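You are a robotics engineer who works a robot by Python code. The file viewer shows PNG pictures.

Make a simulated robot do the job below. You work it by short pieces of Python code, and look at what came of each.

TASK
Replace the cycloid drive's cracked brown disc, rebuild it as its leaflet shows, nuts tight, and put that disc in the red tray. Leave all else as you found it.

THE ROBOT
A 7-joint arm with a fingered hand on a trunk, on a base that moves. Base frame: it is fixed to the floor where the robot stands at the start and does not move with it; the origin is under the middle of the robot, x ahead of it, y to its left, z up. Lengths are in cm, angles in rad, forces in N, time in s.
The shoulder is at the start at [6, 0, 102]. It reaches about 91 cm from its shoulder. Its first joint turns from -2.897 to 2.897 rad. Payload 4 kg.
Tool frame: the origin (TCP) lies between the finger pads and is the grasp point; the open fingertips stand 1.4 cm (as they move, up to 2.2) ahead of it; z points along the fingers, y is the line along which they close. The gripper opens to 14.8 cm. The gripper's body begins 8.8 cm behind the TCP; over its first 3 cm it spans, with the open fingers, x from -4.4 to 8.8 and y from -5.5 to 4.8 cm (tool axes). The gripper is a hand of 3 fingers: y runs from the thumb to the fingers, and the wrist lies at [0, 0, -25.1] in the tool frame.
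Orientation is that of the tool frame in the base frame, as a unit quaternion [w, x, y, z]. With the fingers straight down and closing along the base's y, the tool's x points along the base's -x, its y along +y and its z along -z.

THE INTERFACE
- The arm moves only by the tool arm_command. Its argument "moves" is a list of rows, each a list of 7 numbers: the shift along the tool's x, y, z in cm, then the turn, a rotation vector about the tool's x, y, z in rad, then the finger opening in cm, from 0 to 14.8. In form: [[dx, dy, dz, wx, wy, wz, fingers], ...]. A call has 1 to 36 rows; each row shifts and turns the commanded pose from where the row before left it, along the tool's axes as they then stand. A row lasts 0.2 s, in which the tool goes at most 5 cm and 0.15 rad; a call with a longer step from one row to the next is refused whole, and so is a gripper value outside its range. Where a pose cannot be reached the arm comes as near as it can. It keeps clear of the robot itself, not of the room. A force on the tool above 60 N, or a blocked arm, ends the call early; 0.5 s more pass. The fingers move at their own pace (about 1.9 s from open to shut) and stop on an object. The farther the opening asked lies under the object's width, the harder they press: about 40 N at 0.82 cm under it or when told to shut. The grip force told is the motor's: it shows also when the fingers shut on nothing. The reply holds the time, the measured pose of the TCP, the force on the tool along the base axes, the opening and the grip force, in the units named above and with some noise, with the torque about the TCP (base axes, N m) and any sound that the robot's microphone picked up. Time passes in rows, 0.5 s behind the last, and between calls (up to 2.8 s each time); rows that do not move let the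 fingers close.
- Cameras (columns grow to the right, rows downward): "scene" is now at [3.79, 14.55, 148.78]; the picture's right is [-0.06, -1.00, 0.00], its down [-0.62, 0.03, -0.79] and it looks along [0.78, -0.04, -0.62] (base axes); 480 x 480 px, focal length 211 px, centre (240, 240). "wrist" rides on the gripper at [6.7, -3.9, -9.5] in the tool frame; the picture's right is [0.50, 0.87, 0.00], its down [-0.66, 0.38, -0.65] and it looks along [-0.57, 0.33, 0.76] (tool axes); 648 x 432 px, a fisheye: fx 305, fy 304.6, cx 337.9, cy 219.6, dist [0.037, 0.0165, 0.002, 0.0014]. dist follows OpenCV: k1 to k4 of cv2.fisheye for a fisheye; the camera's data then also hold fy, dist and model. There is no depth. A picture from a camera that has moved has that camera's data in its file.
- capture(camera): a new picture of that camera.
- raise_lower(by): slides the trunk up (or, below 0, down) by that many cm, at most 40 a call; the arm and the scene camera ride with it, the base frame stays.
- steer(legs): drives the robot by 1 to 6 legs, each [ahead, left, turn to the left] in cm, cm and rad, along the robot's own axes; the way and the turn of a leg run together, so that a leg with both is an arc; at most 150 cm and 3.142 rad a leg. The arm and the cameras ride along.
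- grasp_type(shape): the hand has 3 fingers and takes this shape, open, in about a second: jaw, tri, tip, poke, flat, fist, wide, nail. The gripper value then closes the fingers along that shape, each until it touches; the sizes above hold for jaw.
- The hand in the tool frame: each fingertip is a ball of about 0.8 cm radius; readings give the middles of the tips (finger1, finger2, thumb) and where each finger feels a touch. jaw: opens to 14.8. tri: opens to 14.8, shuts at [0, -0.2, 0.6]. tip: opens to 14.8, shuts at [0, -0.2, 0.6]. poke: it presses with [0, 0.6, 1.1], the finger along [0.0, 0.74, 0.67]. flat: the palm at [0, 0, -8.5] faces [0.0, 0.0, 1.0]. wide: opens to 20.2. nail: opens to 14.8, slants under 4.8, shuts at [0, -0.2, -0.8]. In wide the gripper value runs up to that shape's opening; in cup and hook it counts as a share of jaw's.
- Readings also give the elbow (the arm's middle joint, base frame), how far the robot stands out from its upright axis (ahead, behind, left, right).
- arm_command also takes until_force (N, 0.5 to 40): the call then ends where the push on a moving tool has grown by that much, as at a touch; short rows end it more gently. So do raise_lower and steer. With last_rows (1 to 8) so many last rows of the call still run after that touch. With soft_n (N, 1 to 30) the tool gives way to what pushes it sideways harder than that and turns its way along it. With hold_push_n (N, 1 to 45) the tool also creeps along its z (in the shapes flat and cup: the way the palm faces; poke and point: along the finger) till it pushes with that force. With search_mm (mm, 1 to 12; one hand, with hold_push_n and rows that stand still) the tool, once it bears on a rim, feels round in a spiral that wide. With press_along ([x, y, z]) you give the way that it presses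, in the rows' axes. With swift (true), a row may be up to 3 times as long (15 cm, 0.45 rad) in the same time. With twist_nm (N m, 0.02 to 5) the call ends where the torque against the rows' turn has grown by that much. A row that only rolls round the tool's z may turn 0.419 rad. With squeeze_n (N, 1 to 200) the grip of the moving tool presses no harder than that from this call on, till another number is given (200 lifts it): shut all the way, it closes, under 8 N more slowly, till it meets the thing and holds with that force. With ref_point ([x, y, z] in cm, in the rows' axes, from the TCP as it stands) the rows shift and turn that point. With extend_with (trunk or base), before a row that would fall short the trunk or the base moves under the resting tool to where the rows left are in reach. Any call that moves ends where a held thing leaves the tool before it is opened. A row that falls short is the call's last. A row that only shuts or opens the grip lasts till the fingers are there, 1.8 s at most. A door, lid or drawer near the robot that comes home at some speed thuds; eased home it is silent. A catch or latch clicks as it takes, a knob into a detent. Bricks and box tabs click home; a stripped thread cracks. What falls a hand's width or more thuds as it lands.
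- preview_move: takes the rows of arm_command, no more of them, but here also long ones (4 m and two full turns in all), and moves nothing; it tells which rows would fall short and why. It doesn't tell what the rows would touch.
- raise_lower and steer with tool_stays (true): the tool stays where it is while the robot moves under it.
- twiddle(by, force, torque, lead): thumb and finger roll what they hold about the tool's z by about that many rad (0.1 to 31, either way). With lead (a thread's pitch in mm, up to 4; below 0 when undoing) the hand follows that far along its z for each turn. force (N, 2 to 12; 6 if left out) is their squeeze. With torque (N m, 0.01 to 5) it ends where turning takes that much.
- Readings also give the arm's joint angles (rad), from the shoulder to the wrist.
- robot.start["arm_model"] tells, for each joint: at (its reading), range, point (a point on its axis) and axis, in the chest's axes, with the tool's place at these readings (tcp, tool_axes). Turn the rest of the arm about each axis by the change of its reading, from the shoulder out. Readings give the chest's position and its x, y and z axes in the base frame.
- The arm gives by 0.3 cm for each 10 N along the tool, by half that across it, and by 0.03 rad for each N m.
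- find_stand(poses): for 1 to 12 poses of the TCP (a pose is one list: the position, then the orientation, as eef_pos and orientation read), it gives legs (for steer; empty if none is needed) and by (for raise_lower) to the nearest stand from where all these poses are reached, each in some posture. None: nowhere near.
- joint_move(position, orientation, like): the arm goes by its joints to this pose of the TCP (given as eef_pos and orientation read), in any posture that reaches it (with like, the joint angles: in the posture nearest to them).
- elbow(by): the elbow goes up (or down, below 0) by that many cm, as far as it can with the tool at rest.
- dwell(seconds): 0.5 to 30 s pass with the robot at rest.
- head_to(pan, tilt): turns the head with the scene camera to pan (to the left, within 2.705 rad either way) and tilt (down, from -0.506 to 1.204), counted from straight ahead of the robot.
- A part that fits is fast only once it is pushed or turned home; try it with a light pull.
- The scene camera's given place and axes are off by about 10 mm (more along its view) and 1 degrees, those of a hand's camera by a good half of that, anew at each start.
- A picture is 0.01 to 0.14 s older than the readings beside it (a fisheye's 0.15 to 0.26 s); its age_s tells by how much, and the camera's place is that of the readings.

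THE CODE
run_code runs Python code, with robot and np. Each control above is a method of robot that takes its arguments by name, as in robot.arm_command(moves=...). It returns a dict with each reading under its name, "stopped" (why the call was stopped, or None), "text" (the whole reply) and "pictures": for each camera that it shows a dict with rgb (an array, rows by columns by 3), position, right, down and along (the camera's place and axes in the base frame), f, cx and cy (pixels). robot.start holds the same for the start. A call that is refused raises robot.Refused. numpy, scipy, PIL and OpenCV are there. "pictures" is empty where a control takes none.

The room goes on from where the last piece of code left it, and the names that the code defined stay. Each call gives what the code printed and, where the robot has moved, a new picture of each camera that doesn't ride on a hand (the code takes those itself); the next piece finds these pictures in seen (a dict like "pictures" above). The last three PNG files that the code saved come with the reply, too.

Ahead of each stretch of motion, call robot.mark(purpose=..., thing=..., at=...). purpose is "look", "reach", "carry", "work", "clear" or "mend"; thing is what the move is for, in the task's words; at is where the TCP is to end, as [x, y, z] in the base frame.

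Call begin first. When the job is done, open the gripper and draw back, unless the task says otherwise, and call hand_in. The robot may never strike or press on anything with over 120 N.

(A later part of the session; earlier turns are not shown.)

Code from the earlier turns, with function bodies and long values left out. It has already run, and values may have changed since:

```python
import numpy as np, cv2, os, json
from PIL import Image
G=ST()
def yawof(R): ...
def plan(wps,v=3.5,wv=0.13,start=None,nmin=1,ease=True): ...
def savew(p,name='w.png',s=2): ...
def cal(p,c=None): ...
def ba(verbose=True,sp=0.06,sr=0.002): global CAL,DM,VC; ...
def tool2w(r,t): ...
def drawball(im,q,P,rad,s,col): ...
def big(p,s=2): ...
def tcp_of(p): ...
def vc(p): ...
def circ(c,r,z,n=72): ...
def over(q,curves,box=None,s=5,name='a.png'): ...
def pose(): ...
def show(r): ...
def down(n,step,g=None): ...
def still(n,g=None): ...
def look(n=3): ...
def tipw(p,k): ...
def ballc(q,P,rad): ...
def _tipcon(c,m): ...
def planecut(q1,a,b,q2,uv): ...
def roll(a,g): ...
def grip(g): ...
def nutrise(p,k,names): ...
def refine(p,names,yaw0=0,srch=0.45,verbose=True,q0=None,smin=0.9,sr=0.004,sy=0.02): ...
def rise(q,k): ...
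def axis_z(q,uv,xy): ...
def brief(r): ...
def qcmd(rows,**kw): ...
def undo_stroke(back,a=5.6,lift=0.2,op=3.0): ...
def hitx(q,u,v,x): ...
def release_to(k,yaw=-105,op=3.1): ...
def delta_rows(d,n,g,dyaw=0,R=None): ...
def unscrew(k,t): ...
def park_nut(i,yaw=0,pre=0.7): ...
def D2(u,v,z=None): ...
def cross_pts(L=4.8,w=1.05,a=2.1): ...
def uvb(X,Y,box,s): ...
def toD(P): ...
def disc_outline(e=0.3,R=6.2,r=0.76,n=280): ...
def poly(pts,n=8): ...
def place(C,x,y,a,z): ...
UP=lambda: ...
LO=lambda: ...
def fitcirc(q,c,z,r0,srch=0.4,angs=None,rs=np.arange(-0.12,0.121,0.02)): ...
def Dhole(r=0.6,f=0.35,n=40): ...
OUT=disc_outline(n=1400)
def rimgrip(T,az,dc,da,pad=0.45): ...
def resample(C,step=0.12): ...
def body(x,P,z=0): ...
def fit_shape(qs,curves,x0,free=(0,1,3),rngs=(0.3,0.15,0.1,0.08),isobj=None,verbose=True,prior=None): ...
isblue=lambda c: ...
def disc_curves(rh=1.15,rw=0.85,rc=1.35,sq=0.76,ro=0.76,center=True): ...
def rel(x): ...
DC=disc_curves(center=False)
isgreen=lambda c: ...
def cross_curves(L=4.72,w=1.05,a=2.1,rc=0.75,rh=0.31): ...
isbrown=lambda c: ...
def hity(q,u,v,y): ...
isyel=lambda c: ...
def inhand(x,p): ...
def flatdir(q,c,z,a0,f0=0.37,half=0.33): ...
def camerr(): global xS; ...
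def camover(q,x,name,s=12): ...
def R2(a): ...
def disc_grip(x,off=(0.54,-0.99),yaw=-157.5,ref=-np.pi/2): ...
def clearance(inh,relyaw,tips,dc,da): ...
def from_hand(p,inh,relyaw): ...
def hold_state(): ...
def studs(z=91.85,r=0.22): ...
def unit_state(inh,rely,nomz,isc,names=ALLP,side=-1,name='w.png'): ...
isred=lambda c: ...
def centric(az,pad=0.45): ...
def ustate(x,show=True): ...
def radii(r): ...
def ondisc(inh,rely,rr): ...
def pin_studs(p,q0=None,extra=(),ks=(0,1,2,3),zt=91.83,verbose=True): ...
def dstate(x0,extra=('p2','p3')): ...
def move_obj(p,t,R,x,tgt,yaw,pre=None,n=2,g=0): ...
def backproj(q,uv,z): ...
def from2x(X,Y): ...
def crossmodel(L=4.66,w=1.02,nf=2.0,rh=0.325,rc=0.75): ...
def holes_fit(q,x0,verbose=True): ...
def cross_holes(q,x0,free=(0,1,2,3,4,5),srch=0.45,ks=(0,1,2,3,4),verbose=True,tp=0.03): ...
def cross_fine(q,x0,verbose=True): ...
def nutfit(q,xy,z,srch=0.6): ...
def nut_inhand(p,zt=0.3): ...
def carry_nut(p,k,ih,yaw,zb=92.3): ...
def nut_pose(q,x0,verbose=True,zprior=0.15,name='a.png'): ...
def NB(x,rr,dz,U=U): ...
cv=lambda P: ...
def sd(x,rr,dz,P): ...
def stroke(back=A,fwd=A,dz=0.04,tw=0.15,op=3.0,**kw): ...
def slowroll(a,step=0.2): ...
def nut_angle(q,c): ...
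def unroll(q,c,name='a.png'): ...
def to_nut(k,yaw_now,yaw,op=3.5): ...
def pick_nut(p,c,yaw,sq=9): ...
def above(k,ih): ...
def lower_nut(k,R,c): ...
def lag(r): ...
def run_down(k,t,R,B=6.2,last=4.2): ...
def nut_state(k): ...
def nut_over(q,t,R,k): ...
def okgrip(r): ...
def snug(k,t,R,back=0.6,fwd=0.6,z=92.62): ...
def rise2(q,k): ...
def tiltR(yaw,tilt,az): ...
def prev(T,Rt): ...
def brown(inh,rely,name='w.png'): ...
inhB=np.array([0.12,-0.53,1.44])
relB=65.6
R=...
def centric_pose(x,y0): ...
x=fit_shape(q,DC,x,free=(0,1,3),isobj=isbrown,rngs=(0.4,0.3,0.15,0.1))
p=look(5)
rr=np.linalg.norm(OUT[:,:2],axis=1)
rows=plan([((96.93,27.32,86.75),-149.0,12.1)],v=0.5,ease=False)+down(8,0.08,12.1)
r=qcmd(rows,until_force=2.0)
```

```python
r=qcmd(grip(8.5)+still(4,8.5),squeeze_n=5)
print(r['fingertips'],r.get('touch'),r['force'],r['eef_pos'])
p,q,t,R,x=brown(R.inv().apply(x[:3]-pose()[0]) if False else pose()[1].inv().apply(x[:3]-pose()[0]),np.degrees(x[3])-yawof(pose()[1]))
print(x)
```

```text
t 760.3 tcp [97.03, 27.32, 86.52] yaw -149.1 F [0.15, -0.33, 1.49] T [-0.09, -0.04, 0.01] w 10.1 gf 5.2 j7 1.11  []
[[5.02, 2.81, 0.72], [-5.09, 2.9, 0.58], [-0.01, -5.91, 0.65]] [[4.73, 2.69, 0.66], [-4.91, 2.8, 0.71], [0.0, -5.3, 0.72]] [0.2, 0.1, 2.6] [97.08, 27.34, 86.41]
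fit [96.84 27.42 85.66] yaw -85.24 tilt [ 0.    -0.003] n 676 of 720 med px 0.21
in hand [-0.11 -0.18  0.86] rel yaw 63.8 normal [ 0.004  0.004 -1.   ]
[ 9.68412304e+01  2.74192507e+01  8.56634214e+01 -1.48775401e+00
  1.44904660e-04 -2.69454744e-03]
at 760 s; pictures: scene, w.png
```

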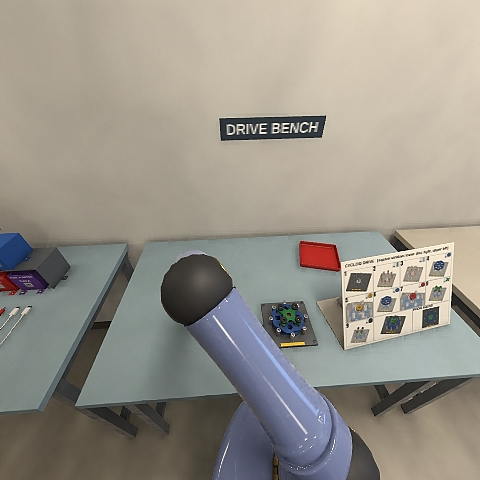

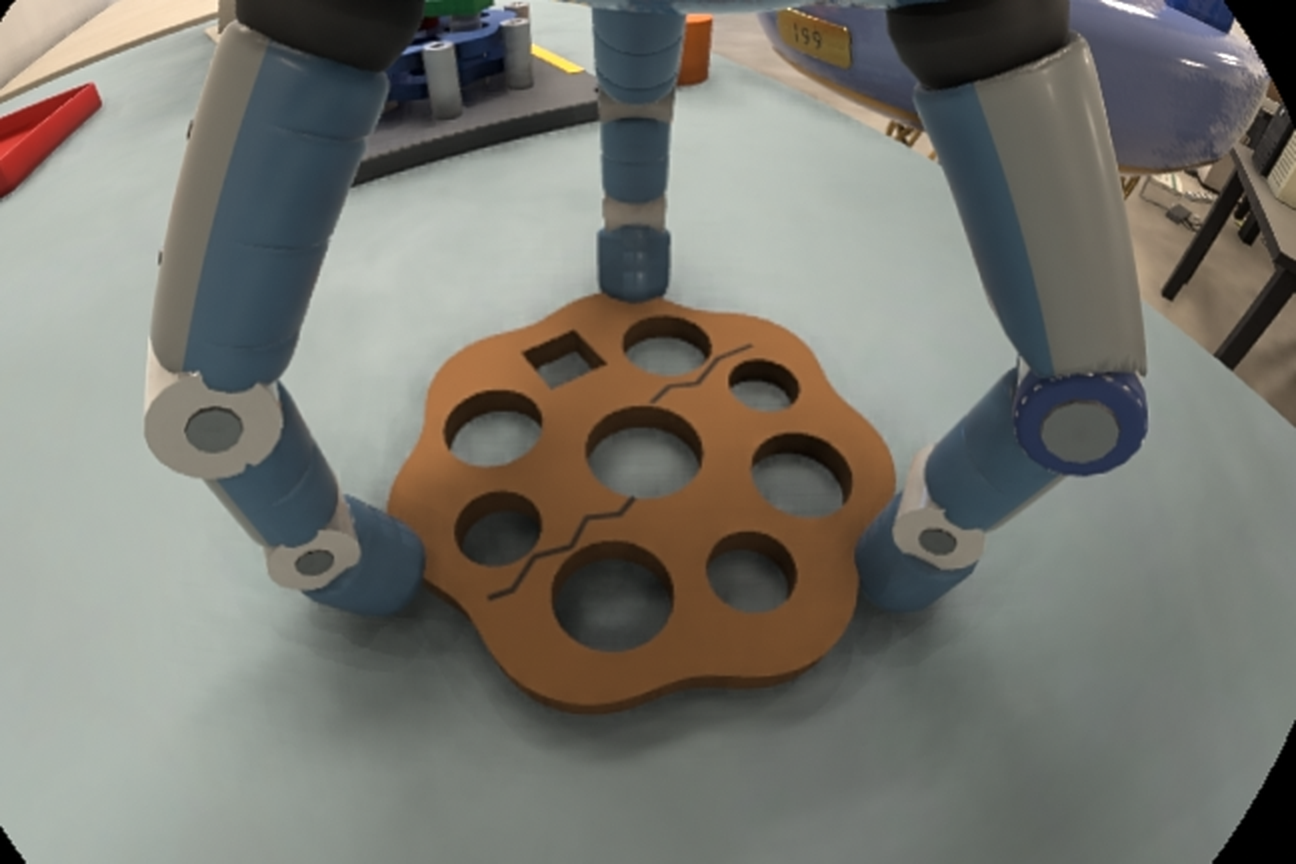

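```python
inhB=R.inv().apply(x[:3]-t);relB=np.degrees(x[3])-yawof(R)
robot.mark(purpose='carry',thing='cracked brown disc',at=[126.6,-19.5,88.5])
rows=plan([((97.2,27.25,87.1),-149.0,8.5),((98.2,26.9,87.7),-149.0,8.5)],v=0.5,ease=True)+still(1,8.5)
print(len(rows))
r=qcmd(rows,squeeze_n=5)
print(r['fingertips'],r.get('touch'),r['force'],r['eef_pos'])
p,q,t,R,x=brown(inhB,relB)
```

```text
6
t 761.7 tcp [97.63, 27.03, 87.46] yaw -149.1 F [0.4, 0.6, -0.8] T [-0.02, 0.0, -0.02] w 8.36 gf 0.0 j7 1.112 stopped in row 5: the held thing left the tool; the commanded pose is now the measured one []
[[4.35, 2.48, 0.65], [-4.32, 2.53, 0.65], [-0.04, -4.99, 0.59]] None [0.4, 0.6, -0.8] [97.82, 26.93, 87.43]
fit [97.4  26.88 86.57] yaw -86.15 tilt [-0.127  0.031] n 69 of 720 med px 0.49
in hand [-0.28  0.01  0.9 ] rel yaw 63.0 normal [ 0.089 -0.092 -0.992]
at 762 s; pictures: scene, w.png
```

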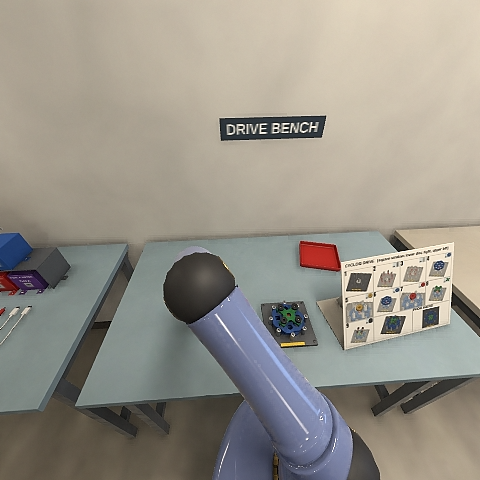

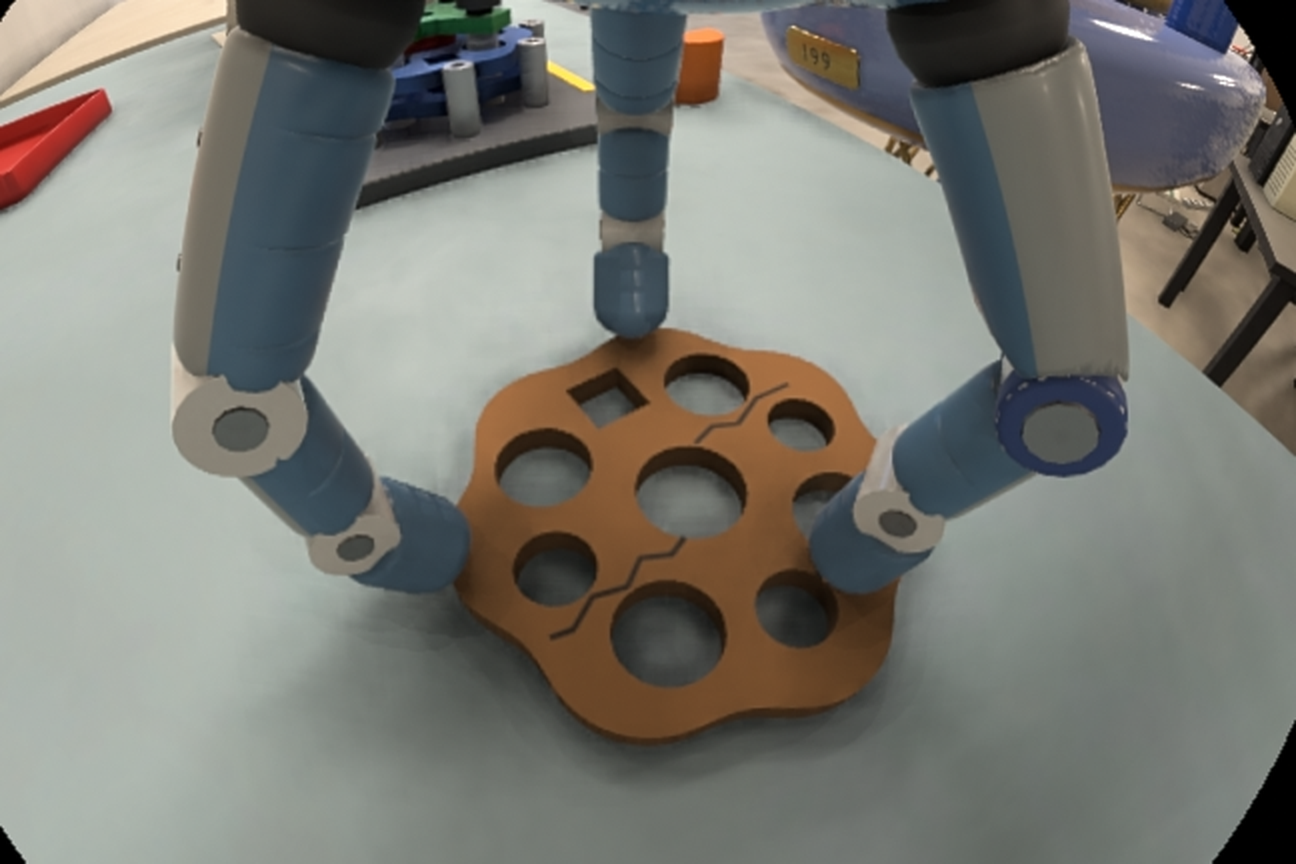

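```python
x=fit_shape(q,DC,np.r_[96.9,27.4,85.7,np.radians(-85.2),0,0],free=(0,1,3),isobj=isbrown,rngs=(0.6,0.3,0.15,0.1,0.08))
print(x,np.degrees(x[3]));inhand(x,p)
# rim radius met by each finger for a range of yaws, TCP on the disc's centre
O=place(OUT,x[0],x[1],x[3],0)[:,:2]-x[:2];ang=np.degrees(np.arctan2(O[:,1],O[:,0]));ro=np.linalg.norm(O,axis=1)
def rimr(a): return ro[np.argmin(np.abs((ang-a+180)%360-180))]
for yaw in range(-164,-133,2):
    print(yaw,[round(rimr(yaw+d),2) for d in (30,150,270)])
```

```text
fit [96.69 28.05 85.7 ] yaw -85.36 tilt [0. 0.] n 573 of 720 med px 0.58
[96.6860999  28.05173072 85.7        -1.48979702  0.          0.        ] -85.35908157067323
in hand [-0.29 -1.36  1.77] rel yaw 63.8 normal [-0.002 -0.    -1.   ]
-164 [np.float64(5.16), np.float64(5.69), np.float64(5.55)]
-162 [np.float64(5.21), np.float64(5.72), np.float64(5.49)]
-160 [np.float64(5.27), np.float64(5.74), np.float64(5.4)]
-158 [np.float64(5.34), np.float64(5.74), np.float64(5.32)]
-156 [np.float64(5.42), np.float64(5.73), np.float64(5.26)]
-154 [np.float64(5.5), np.float64(5.71), np.float64(5.2)]
-152 [np.float64(5.56), np.float64(5.68), np.float64(5.16)]
-150 [np.float64(5.63), np.float64(5.64), np.float64(5.14)]
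-148 [np.float64(5.67), np.float64(5.59), np.float64(5.15)]
-146 [np.float64(5.71), np.float64(5.52), np.float64(5.18)]
-144 [np.float64(5.73), np.float64(5.45), np.float64(5.23)]
-142 [np.float64(5.74), np.float64(5.37), np.float64(5.3)]
-140 [np.float64(5.74), np.float64(5.29), np.float64(5.38)]
-138 [np.float64(5.73), np.float64(5.23), np.float64(5.45)]
-136 [np.float64(5.7), np.float64(5.18), np.float64(5.53)]
-134 [np.float64(5.67), np.float64(5.15), np.float64(5.59)]
at 762 s; pictures: none, as the robot has not moved
```

```python
p=look(5);q=cal(p)
x=fit_shape(q,DC,x,free=(0,1,3),isobj=isbrown,rngs=(0.3,0.15,0.1,0.08))
T,yw=centric_pose(x,-150);print(T,yw)
t,R=pose();print(t)
robot.mark(purpose='mend',thing='cracked brown disc',at=[T[0],T[1],86.4])
rows=plan([((T[0]+0.3,T[1]-0.3,87.55),-149.0,11.0),((T[0],T[1],87.4),-149.0,12.0)],v=0.5,ease=False,nmin=3)
rows=[r_[:6]+[12.0] for r_ in rows]
r=qcmd(rows+still(1,12.0),squeeze_n=12)
p=look(5);q=cal(p);savew(p,'w.png')
x=fit_shape(q,DC,x,free=(0,1,3),isobj=isbrown,rngs=(0.3,0.15,0.1,0.08));inhand(x,p)
print(r['fingertips'],r.get('touch'))
```

```text
fit [96.69 28.05 85.7 ] yaw -85.36 tilt [0. 0.] n 575 of 720 med px 0.57
(np.float64(5.996288297005258), np.float64(-149.0), array([-0.15219174,  0.63151244,  5.60644361]), array([-5.3678827 ,  5.9962883 , -1.00047098]))
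[96.86471951 27.73373686] -149.0
[97.63429652 27.03181784 87.46443106]
t 762.8 tcp [96.9, 27.87, 87.41] yaw -149.1 F [-0.9, -0.1, 0.5] T [0.0, 0.01, 0.0] w 11.91 gf 0.0 j7 1.133  []
fit [96.73 28.11 85.7 ] yaw -85.37 tilt [0. 0.] n 676 of 720 med px 0.62
in hand [-0.02 -0.29  1.71] rel yaw 63.8 normal [-0.001  0.002 -1.   ]
[[5.81, 3.41, 0.49], [-5.94, 3.41, 0.64], [0.05, -6.8, 0.66]] None
at 763 s; pictures: scene, w.png
```

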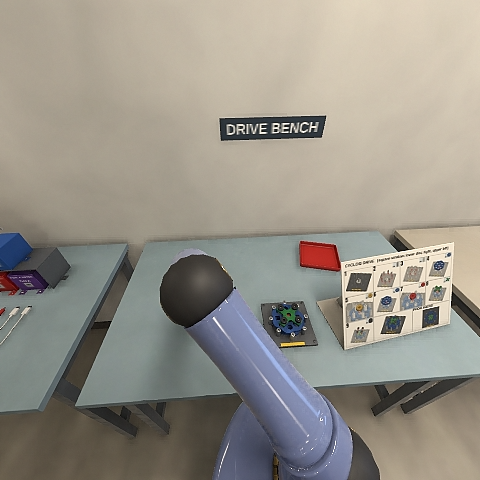

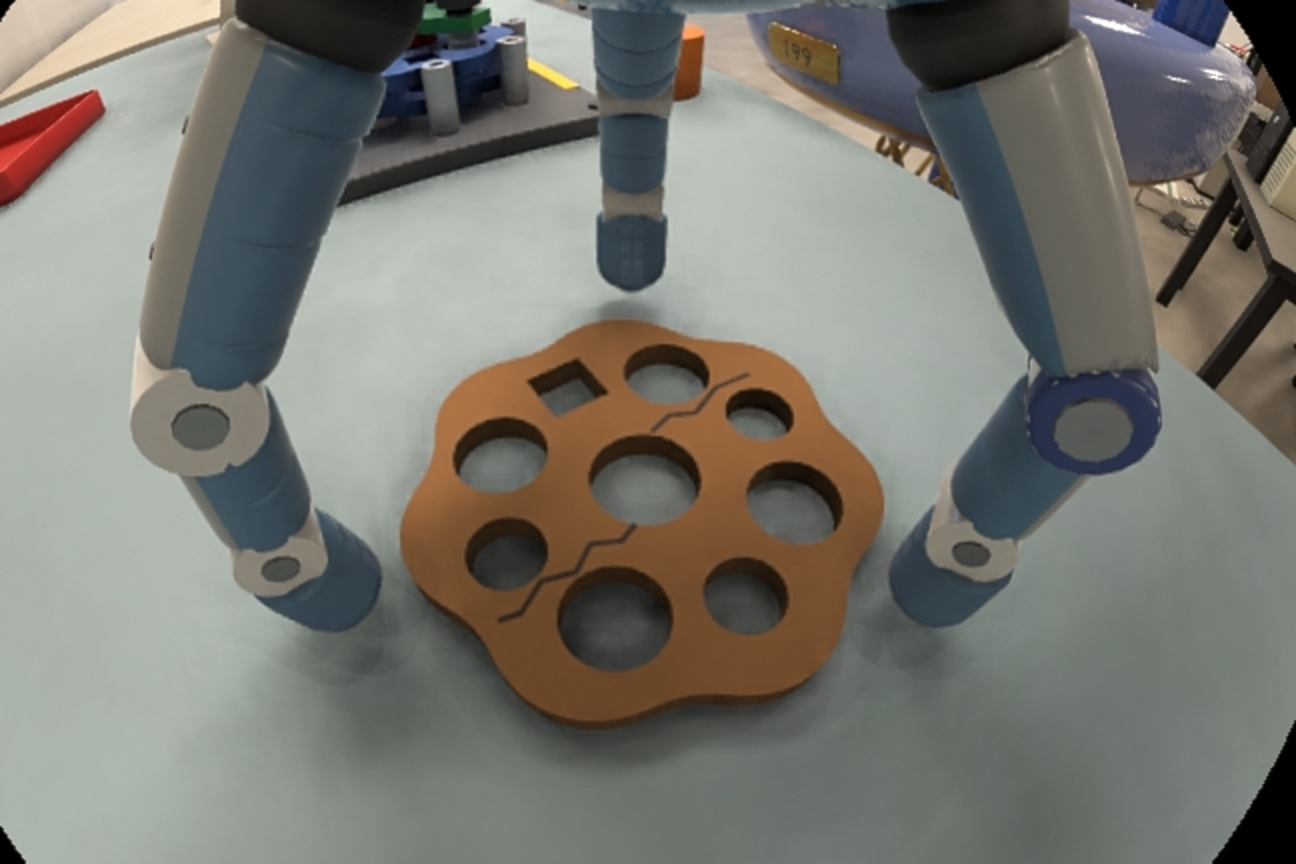

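```python
r=qcmd(down(2,0.35,11.9)+down(8,0.1,11.9),until_force=3.0)
print(r['fingertips'],r.get('touch'))
r=qcmd(grip(0)+still(14,0),squeeze_n=12,hold_push_n=5)
print(r['fingertips'],r.get('touch'),r['force'],r['eef_pos'])
t,R=pose()
p,q,t,R,x=brown(R.inv().apply(x[:3]-t),np.degrees(x[3])-yawof(R))
```

```text
t 764.8 tcp [96.84, 27.7, 86.39] yaw -149.0 F [1.2, -0.2, -0.1] T [0.03, -0.02, -0.04] w 11.86 gf 0.0 j7 1.121 stopped in row 8: the force on the tool changed by as much as was asked; the commanded pose now lies on the row's line, as far along as the tool got []
[[5.81, 3.41, 0.49], [-5.94, 3.41, 0.64], [0.05, -6.8, 0.66]] None
t 769.0 tcp [97.03, 27.72, 86.51] yaw -149.0 F [0.34, -0.72, 5.27] T [-0.12, 0.1, 0.03] w 9.92 gf 5.1 j7 1.126  []
[[5.09, 2.89, 0.66], [-4.94, 2.78, 0.52], [0.02, -6.12, 0.6]] [[4.59, 2.58, 0.63], [-4.68, 2.65, 0.7], [0.07, -5.81, 0.73]] [1.7, -1.3, 5.9] [97.08, 27.67, 86.53]
fit [96.54 28.17 85.61] yaw -85.55 tilt [ 0.001 -0.002] n 670 of 720 med px 0.21
in hand [-0.19 -0.63  0.91] rel yaw 63.5 normal [-0.006  0.001 -1.   ]
at 769 s; pictures: scene, w.png
```

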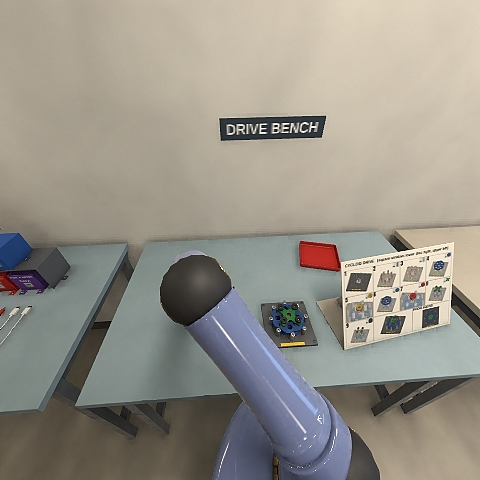

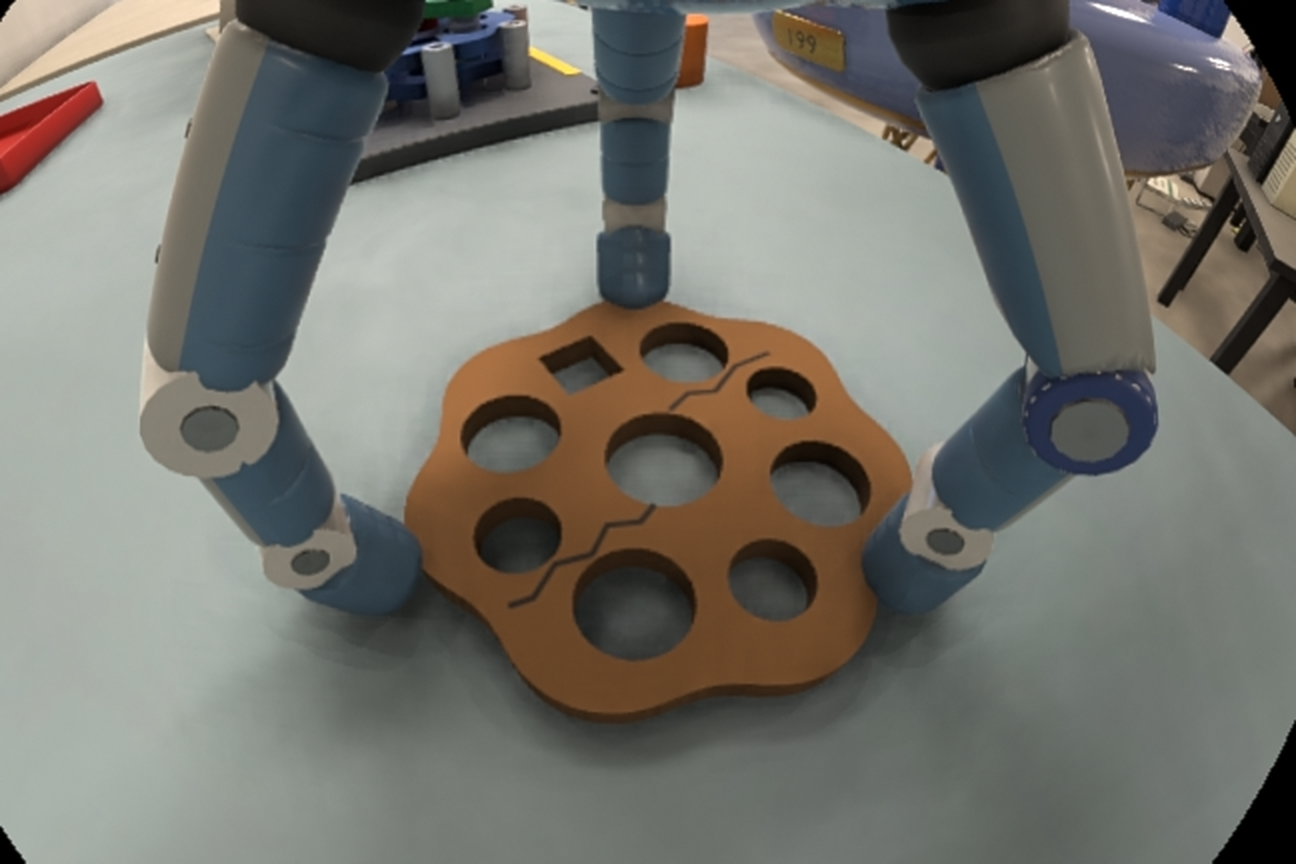

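```python
r=qcmd(down(3,-0.14,0)+still(5,0),squeeze_n=12)
print(r['fingertips'],r.get('touch'),r['force'],r['eef_pos'])
t,R=pose()
p,q,t,R,x=brown(R.inv().apply(x[:3]-t),np.degrees(x[3])-yawof(R))
```

```text
t 770.9 tcp [96.8, 27.8, 87.08] yaw -149.1 F [-0.63, 0.05, 5.56] T [-0.1, -0.26, 0.0] w 9.0 gf 12.2 j7 1.133  []
[[4.32, 2.5, 0.62], [-4.47, 2.58, 0.63], [-0.04, -5.61, 0.57]] [[4.44, 2.5, 1.37], [-4.98, 2.31, 1.4], [0.22, -6.1, 1.37]] [-1.3, -0.2, 5.7] [96.93, 27.77, 87.07]
fit [96.2  28.41 85.57] yaw -85.17 tilt [-0.009 -0.076] n 330 of 720 med px 0.39
in hand [-0.21 -0.84  1.51] rel yaw 63.9 normal [-0.058 -0.042 -0.997]
at 771 s; pictures: scene, w.png
```

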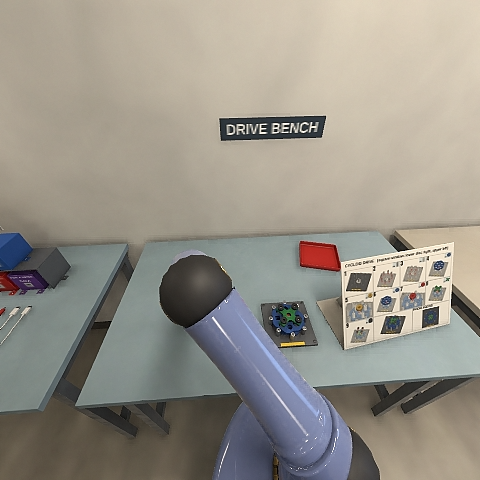

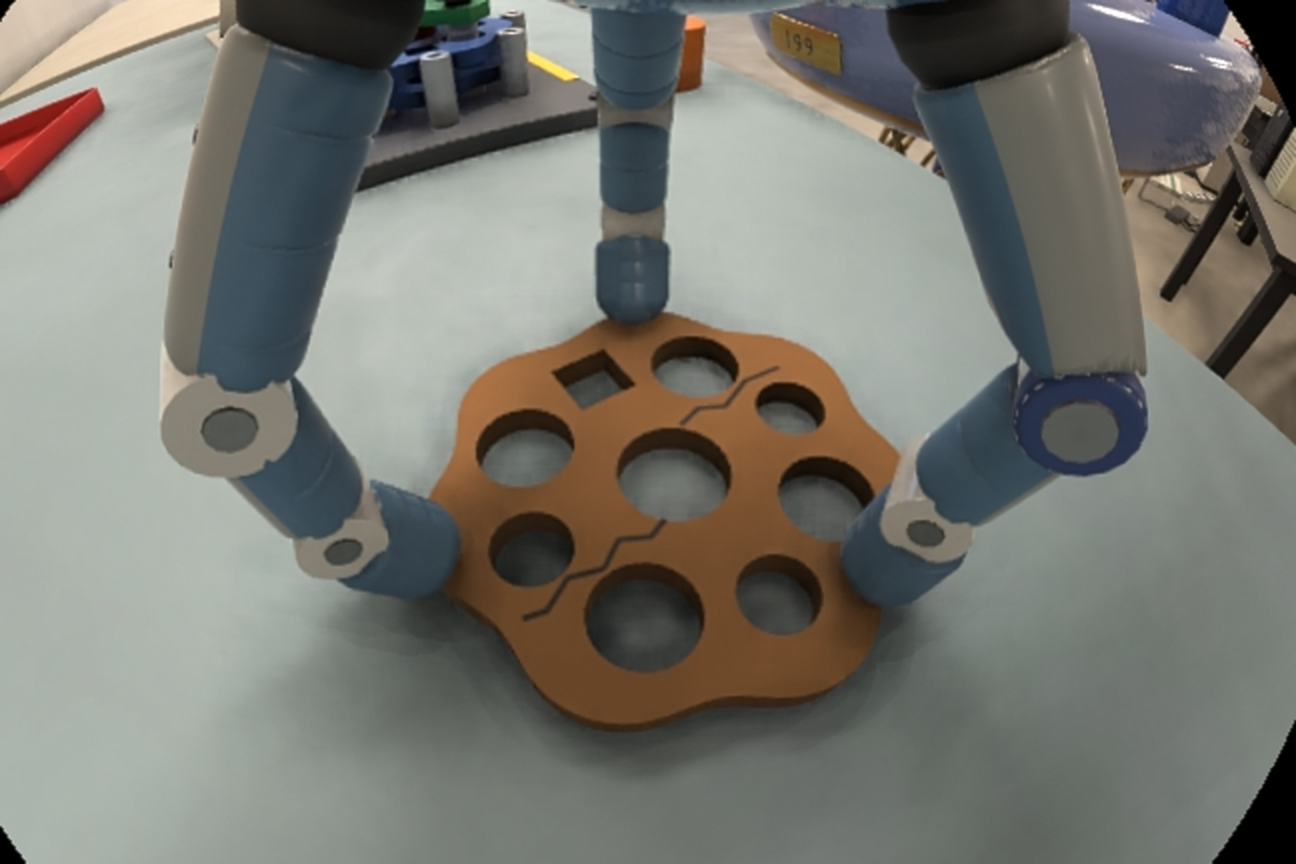

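```python
p=look(7);q=cal(p);t,R=tcp_of(p)
x=fit_shape(q,DC,np.r_[96.2,28.3,85.63,np.radians(-85.3),0,0],free=(0,1,3),isobj=isbrown,rngs=(0.6,0.3,0.15))
x=fit_shape(q,DC,x,free=(0,1,2,3,4,5),isobj=isbrown,rngs=(0.15,0.1,0.08));inhand(x,p)
O=place(OUT,x[0],x[1],x[3],0)[:,:2]-x[:2];ang=np.degrees(np.arctan2(O[:,1],O[:,0]));ro=np.linalg.norm(O,axis=1)
for nm,tp,tc in zip(('f1','f2','th'),G.r['fingertips'],G.r['touch']):
    w=t+R.apply(tp);d=w[:2]-x[:2];a=np.degrees(np.arctan2(d[1],d[0]))
    w2=t+R.apply(tc);d2=w2[:2]-x[:2];a2=np.degrees(np.arctan2(d2[1],d2[0]))
    print(nm,'tip r %.2f rim %.2f'%(np.linalg.norm(d),rimr(a)),'touch r %.2f rim %.2f z %.2f'%(np.linalg.norm(d2),rimr(a2),w2[2]))
im=Image.fromarray(p['rgb'][::-1,::-1])
W=Image.new('RGB',(1500,500))
for i,(cx,cy) in enumerate([(210,280),(317,152),(437,287)]):
    W.paste(im.crop((cx-40,cy-40,cx+40,cy+40)).resize((500,500),Image.LANCZOS),(500*i,0))
W.save('z.png')
```

```text
fit [96.11 28.41 85.63] yaw -86.37 tilt [0. 0.] n 636 of 720 med px 0.65
fit [96.14 28.44 85.72] yaw -86.40 tilt [0.001 0.003] n 630 of 720 med px 0.21
in hand [-0.24 -0.9   1.35] rel yaw 62.7 normal [ 0.005  0.008 -1.   ]
f1 tip r 5.69 rim 5.72 touch r 5.79 rim 5.71 z 85.74
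f2 tip r 5.47 rim 5.73 touch r 5.72 rim 5.73 z 85.68
th tip r 4.72 rim 5.14 touch r 5.22 rim 5.18 z 85.68
at 771 s; pictures: z.png
```

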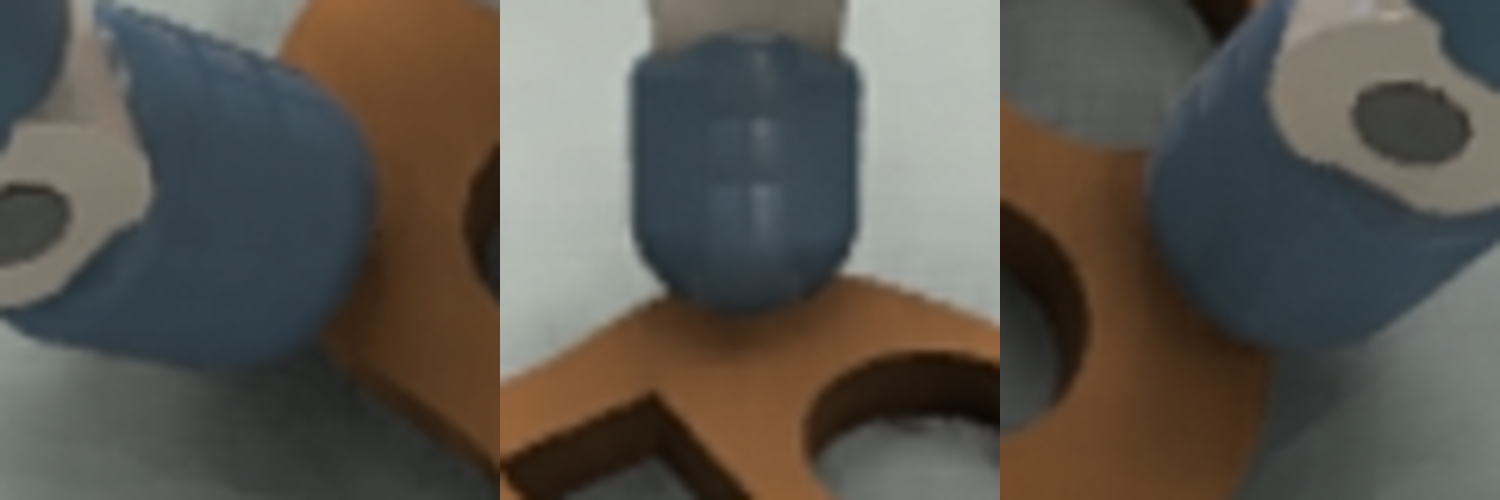

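```python
O=place(OUT,x[0],x[1],x[3],0)[:,:2]-x[:2];ang=np.degrees(np.arctan2(O[:,1],O[:,0]));ro=np.linalg.norm(O,axis=1)
m=(ang>130)&(ang<160);w_=np.clip(ro[m]-5.65,0,None);lob=(ang[m]*w_).sum()/w_.sum();print('lobe az',lob)
yw=lob-270;T=x[:2]-0.8*np.array([np.cos(np.radians(lob)),np.sin(np.radians(lob))]);print(T,yw)
robot.mark(purpose='mend',thing='cracked brown disc',at=[T[0],T[1],86.4])
t,R=pose()
t1=t+np.array([0,0,0.15])
rows=[[0,0,-0.3,0,0,0,13.6]]+still(1,13.6)
G.grip=13.6
rows+=plan([((T[0],T[1],87.1),yw,13.6)],v=0.5,wv=0.14,start=(t1,R),ease=True)+still(1,13.6)
print(len(rows))
r=qcmd(rows)
p=look(5);q=cal(p);savew(p,'w.png')
x=fit_shape(q,DC,np.r_[x[:2],85.68,x[3],0,0],free=(0,1,3),isobj=isbrown,rngs=(0.5,0.3,0.15))
x=fit_shape(q,DC,x,free=(0,1,2,3),isobj=isbrown,rngs=(0.15,0.1,0.08));inhand(x,p)
print(r['fingertips'],r.get('touch'))
```

```text
lobe az 145.03002740390144
[96.79179967 27.98425992] -124.96997259609856
8
t 772.6 tcp [96.84, 28.07, 86.94] yaw -124.9 F [0.5, 0.4, 1.0] T [-0.01, 0.01, -0.02] w 13.66 gf 0.1 j7 0.789  []
fit [96.12 28.58 85.68] yaw -84.81 tilt [0. 0.] n 716 of 720 med px 0.34
fit [96.12 28.56 85.65] yaw -84.79 tilt [0. 0.] n 714 of 720 med px 0.20
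in hand [-0.01 -0.86  1.3 ] rel yaw 40.1 normal [-0.001 -0.005 -1.   ]
[[6.62, 3.93, 0.65], [-6.58, 3.74, 0.55], [-0.01, -7.63, 0.61]] None
at 773 s; pictures: scene, w.png
```

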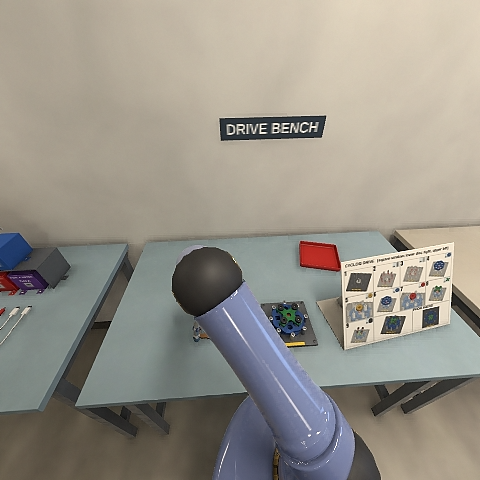

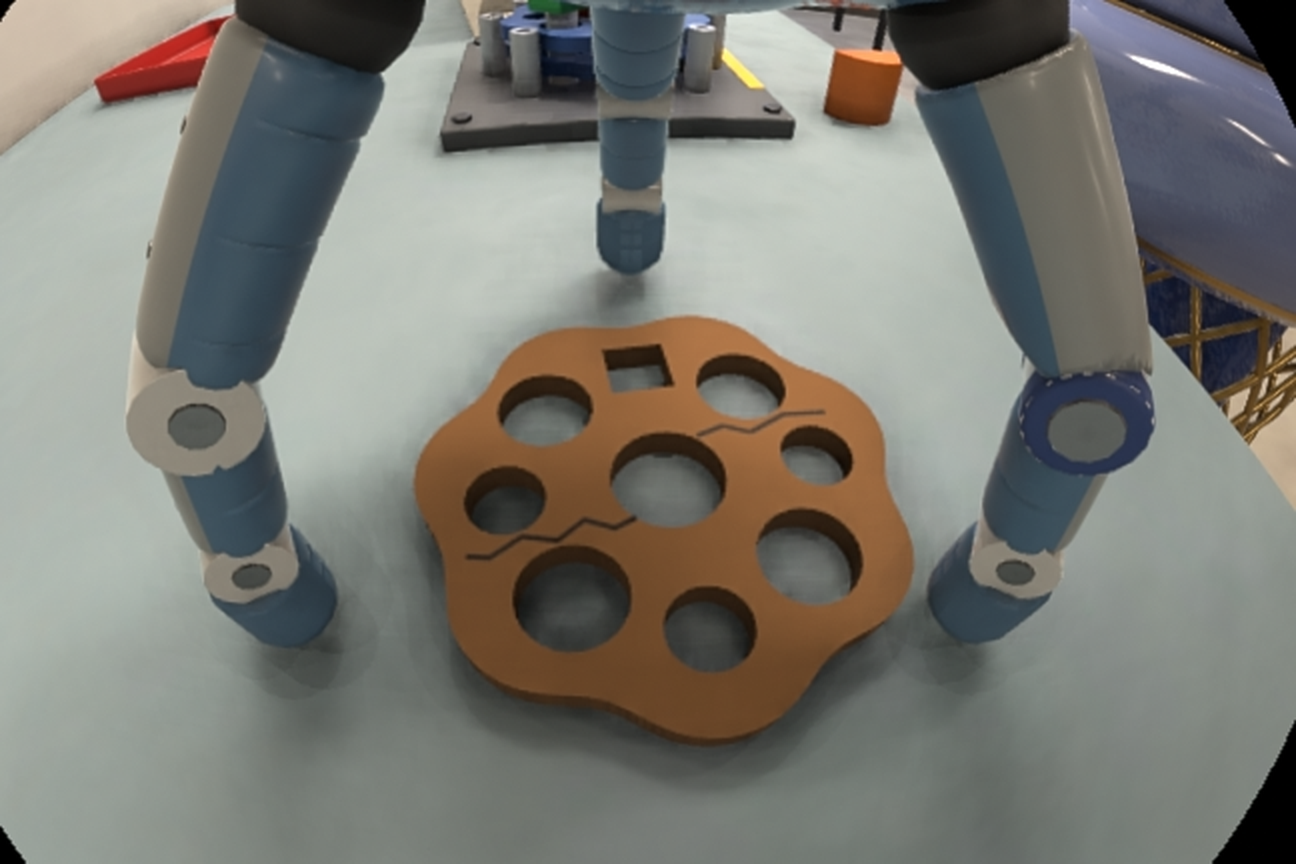

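```python
r=qcmd(down(1,0.3,13.6)+down(7,0.1,13.6),until_force=2.5)
print(r['fingertips'],r.get('touch'))
r=qcmd(grip(0)+still(10,0),squeeze_n=12,hold_push_n=5)
print(r['fingertips'],r.get('touch'),r['force'],r['eef_pos'])
def seat():
    global p,q,t,R,x
    p=look(7);q=cal(p);t,R=tcp_of(p);savew(p,'w.png')
    x=fit_shape(q,DC,np.r_[x[:2],85.68,x[3],0,0],free=(0,1,3),isobj=isbrown,rngs=(0.6,0.3,0.15))
    x=fit_shape(q,DC,x,free=(0,1,2,3,4,5),isobj=isbrown,rngs=(0.15,0.1,0.08));inhand(x,p)
    O=place(OUT,x[0],x[1],x[3],0)[:,:2]-x[:2];an=np.degrees(np.arctan2(O[:,1],O[:,0]));r0=np.linalg.norm(O,axis=1)
    rim=lambda a:r0[np.argmin(np.abs((an-a+180)%360-180))]
    for nm,tp,tc in zip(('f1','f2','th'),G.r['fingertips'],G.r.get('touch') or [None]*3):
        w=t+R.apply(tp);d=w[:2]-x[:2];a=np.degrees(np.arctan2(d[1],d[0]))
        s='%s tip r %.2f rim %.2f'%(nm,np.linalg.norm(d),rim(a))
        if tc:
            w2=t+R.apply(tc);d2=w2[:2]-x[:2];a2=np.degrees(np.arctan2(d2[1],d2[0]));s+=' touch r %.2f rim %.2f z %.2f'%(np.linalg.norm(d2),rim(a2),w2[2])
        print(s)
seat()
```

```text
t 774.5 tcp [96.85, 27.97, 86.31] yaw -125.1 F [0.3, 0.7, 1.2] T [-0.04, -0.05, 0.0] w 13.6 gf 0.1 j7 0.785 stopped in row 7: the force on the tool changed by as much as was asked; the commanded pose now lies on the row's line, as far along as the tool got []
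[[6.63, 3.8, 0.64], [-6.58, 3.74, 0.55], [-0.01, -7.63, 0.61]] [[6.82, 4.03, 1.25], [-6.54, 3.86, 1.28], None]
t 777.6 tcp [97.0, 27.86, 86.7] yaw -125.0 F [0.8, 0.01, 6.98] T [-0.16, 0.05, 0.01] w 9.23 gf 7.3 j7 0.792  []
[[4.56, 2.66, 0.69], [-4.53, 2.66, 0.53], [0.04, -5.59, 0.71]] [[4.25, 2.37, 0.89], [-4.61, 2.53, 1.16], [-0.02, -5.82, 1.1]] [2.1, 0.4, 10.5] [97.1, 27.86, 86.8]
fit [96.6  27.93 85.68] yaw -85.30 tilt [0. 0.] n 650 of 720 med px 0.64
fit [96.6  27.87 85.58] yaw -85.19 tilt [ 0.    -0.002] n 637 of 720 med px 0.22
in hand [-0.21 -0.33  1.11] rel yaw 39.8 normal [-0.006 -0.001 -1.   ]
f1 tip r 5.64 rim 5.22 touch r 5.22 rim 5.25 z 85.79
f2 tip r 5.25 rim 5.21 touch r 5.25 rim 5.27 z 85.56
th tip r 5.26 rim 5.72 touch r 5.49 rim 5.72 z 85.59
at 778 s; pictures: scene, w.png
```

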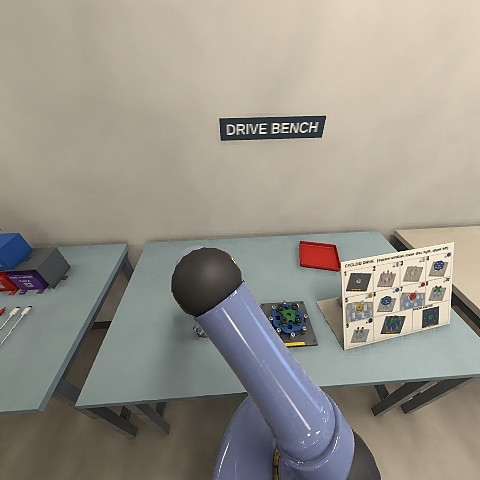

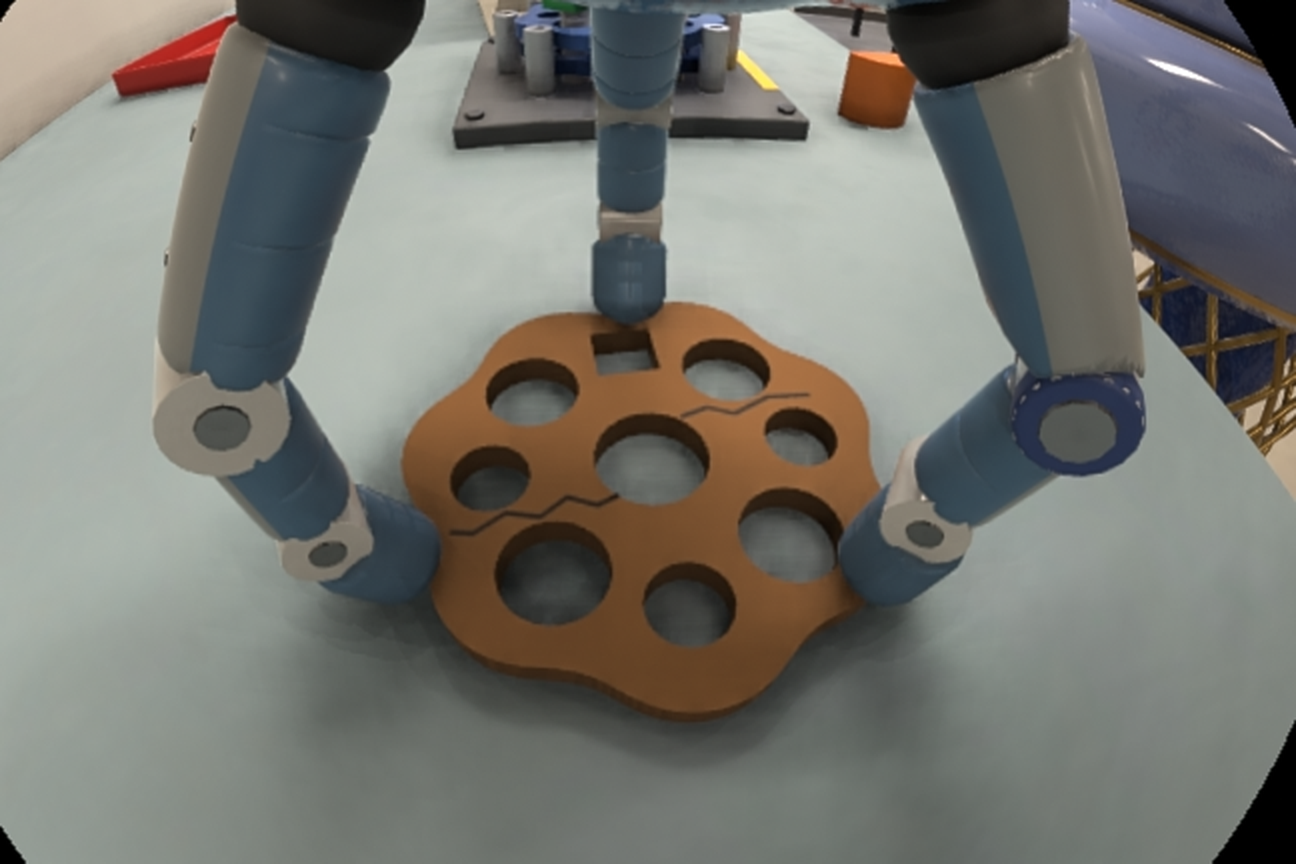

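```python
r=qcmd(still(8,0),squeeze_n=12,hold_push_n=4)
print(r['fingertips'],r.get('touch'),r['force'],r['eef_pos'])
seat()
```

```text
t 779.3 tcp [96.88, 27.91, 86.92] yaw -125.0 F [-0.08, 0.05, 5.94] T [0.03, -0.16, 0.0] w 8.84 gf 12.2 j7 0.789  []
[[4.21, 2.53, 0.52], [-4.36, 2.58, 0.62], [0.04, -5.59, 0.71]] [[4.33, 2.26, 1.31], [-4.69, 2.41, 1.42], [-0.11, -6.09, 1.39]] [-0.5, 0.0, 3.5] [97.02, 27.83, 86.92]
fit [96.42 27.94 85.68] yaw -85.19 tilt [0. 0.] n 645 of 720 med px 0.33
fit [96.43 27.94 85.69] yaw -85.28 tilt [-0.001  0.009] n 637 of 720 med px 0.20
in hand [-0.23 -0.39  1.23] rel yaw 39.7 normal [ 0.009  0.007 -1.   ]
f1 tip r 5.31 rim 5.19 touch r 5.27 rim 5.29 z 85.63
f2 tip r 5.08 rim 5.19 touch r 5.26 rim 5.29 z 85.49
th tip r 5.21 rim 5.72 touch r 5.71 rim 5.73 z 85.53
at 779 s; pictures: scene, w.png
```

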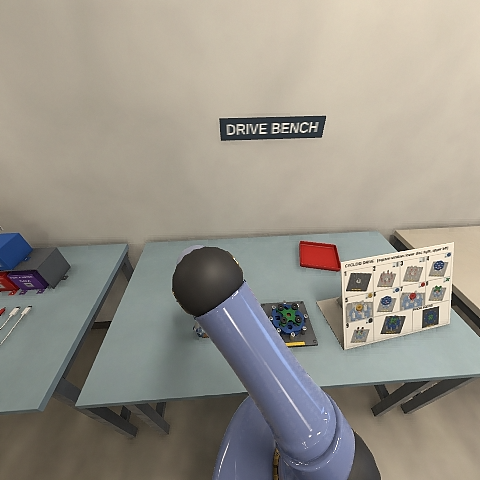

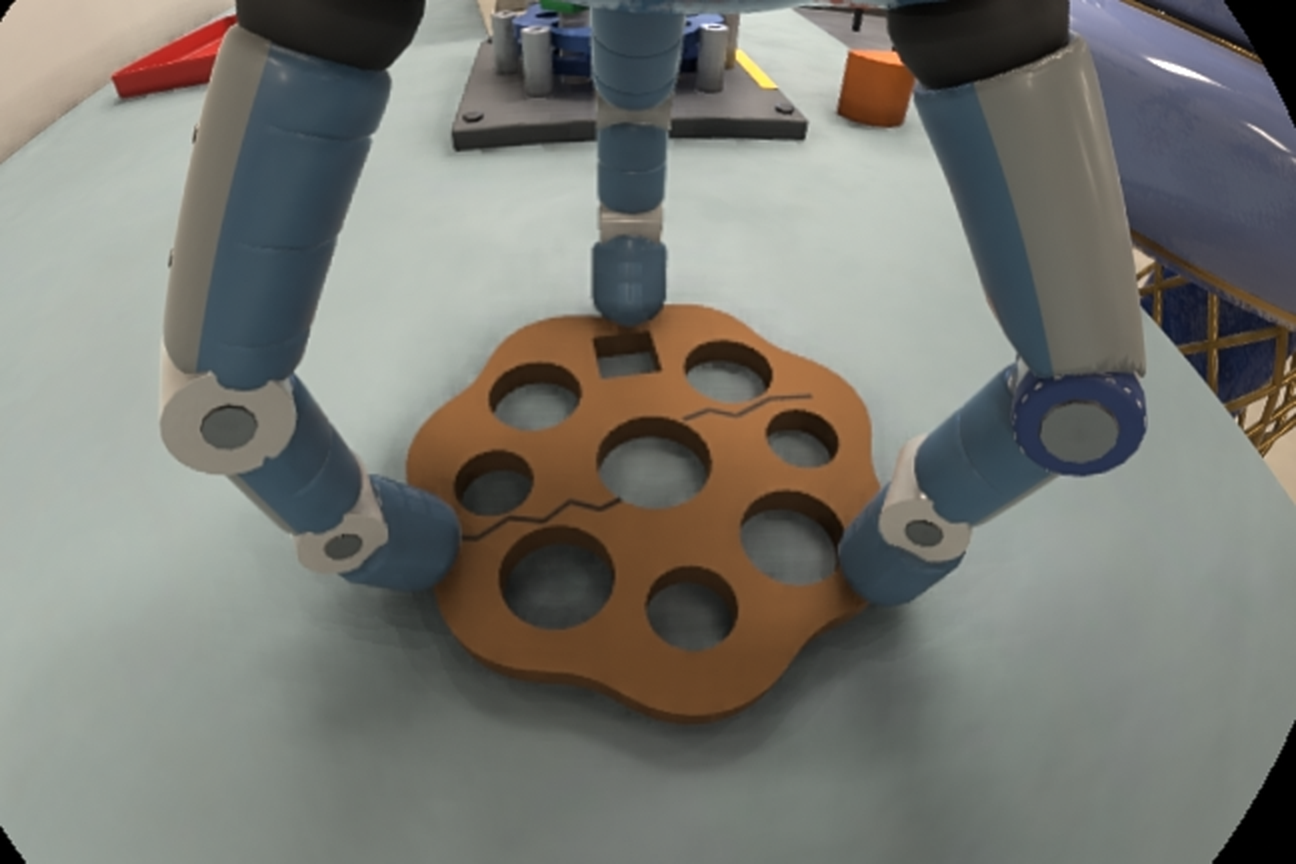

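```python
inhB=R.inv().apply(x[:3]-t);relB=np.degrees(x[3])-yawof(R)
robot.mark(purpose='carry',thing='cracked brown disc',at=[126.6,-19.5,88.5])
r=qcmd(down(1,-0.25,0)+down(2,-0.35,0)+down(1,-0.2,0)+still(1,0),squeeze_n=12)
print(r['fingertips'],r.get('touch'),r['force'],r['eef_pos'])
p,q,t,R,x=brown(inhB,relB)
```

```text
t 780.4 tcp [96.79, 28.0, 87.77] yaw -125.1 F [-0.4, -0.2, -1.6] T [0.02, -0.01, 0.03] w 8.84 gf 12.1 j7 0.799  []
[[4.21, 2.52, 0.65], [-4.41, 2.64, 0.64], [0.04, -5.59, 0.71]] [[4.37, 2.34, 1.39], [-4.63, 2.43, 1.4], [-0.04, -6.08, 1.43]] [-0.4, -0.2, -1.6] [96.99, 27.86, 87.82]
fit [96.35 28.03 86.52] yaw -85.20 tilt [-0.004  0.026] n 635 of 720 med px 0.23
in hand [-0.22 -0.38  1.25] rel yaw 39.9 normal [ 0.014  0.013 -1.   ]
at 780 s; pictures: scene, w.png
```

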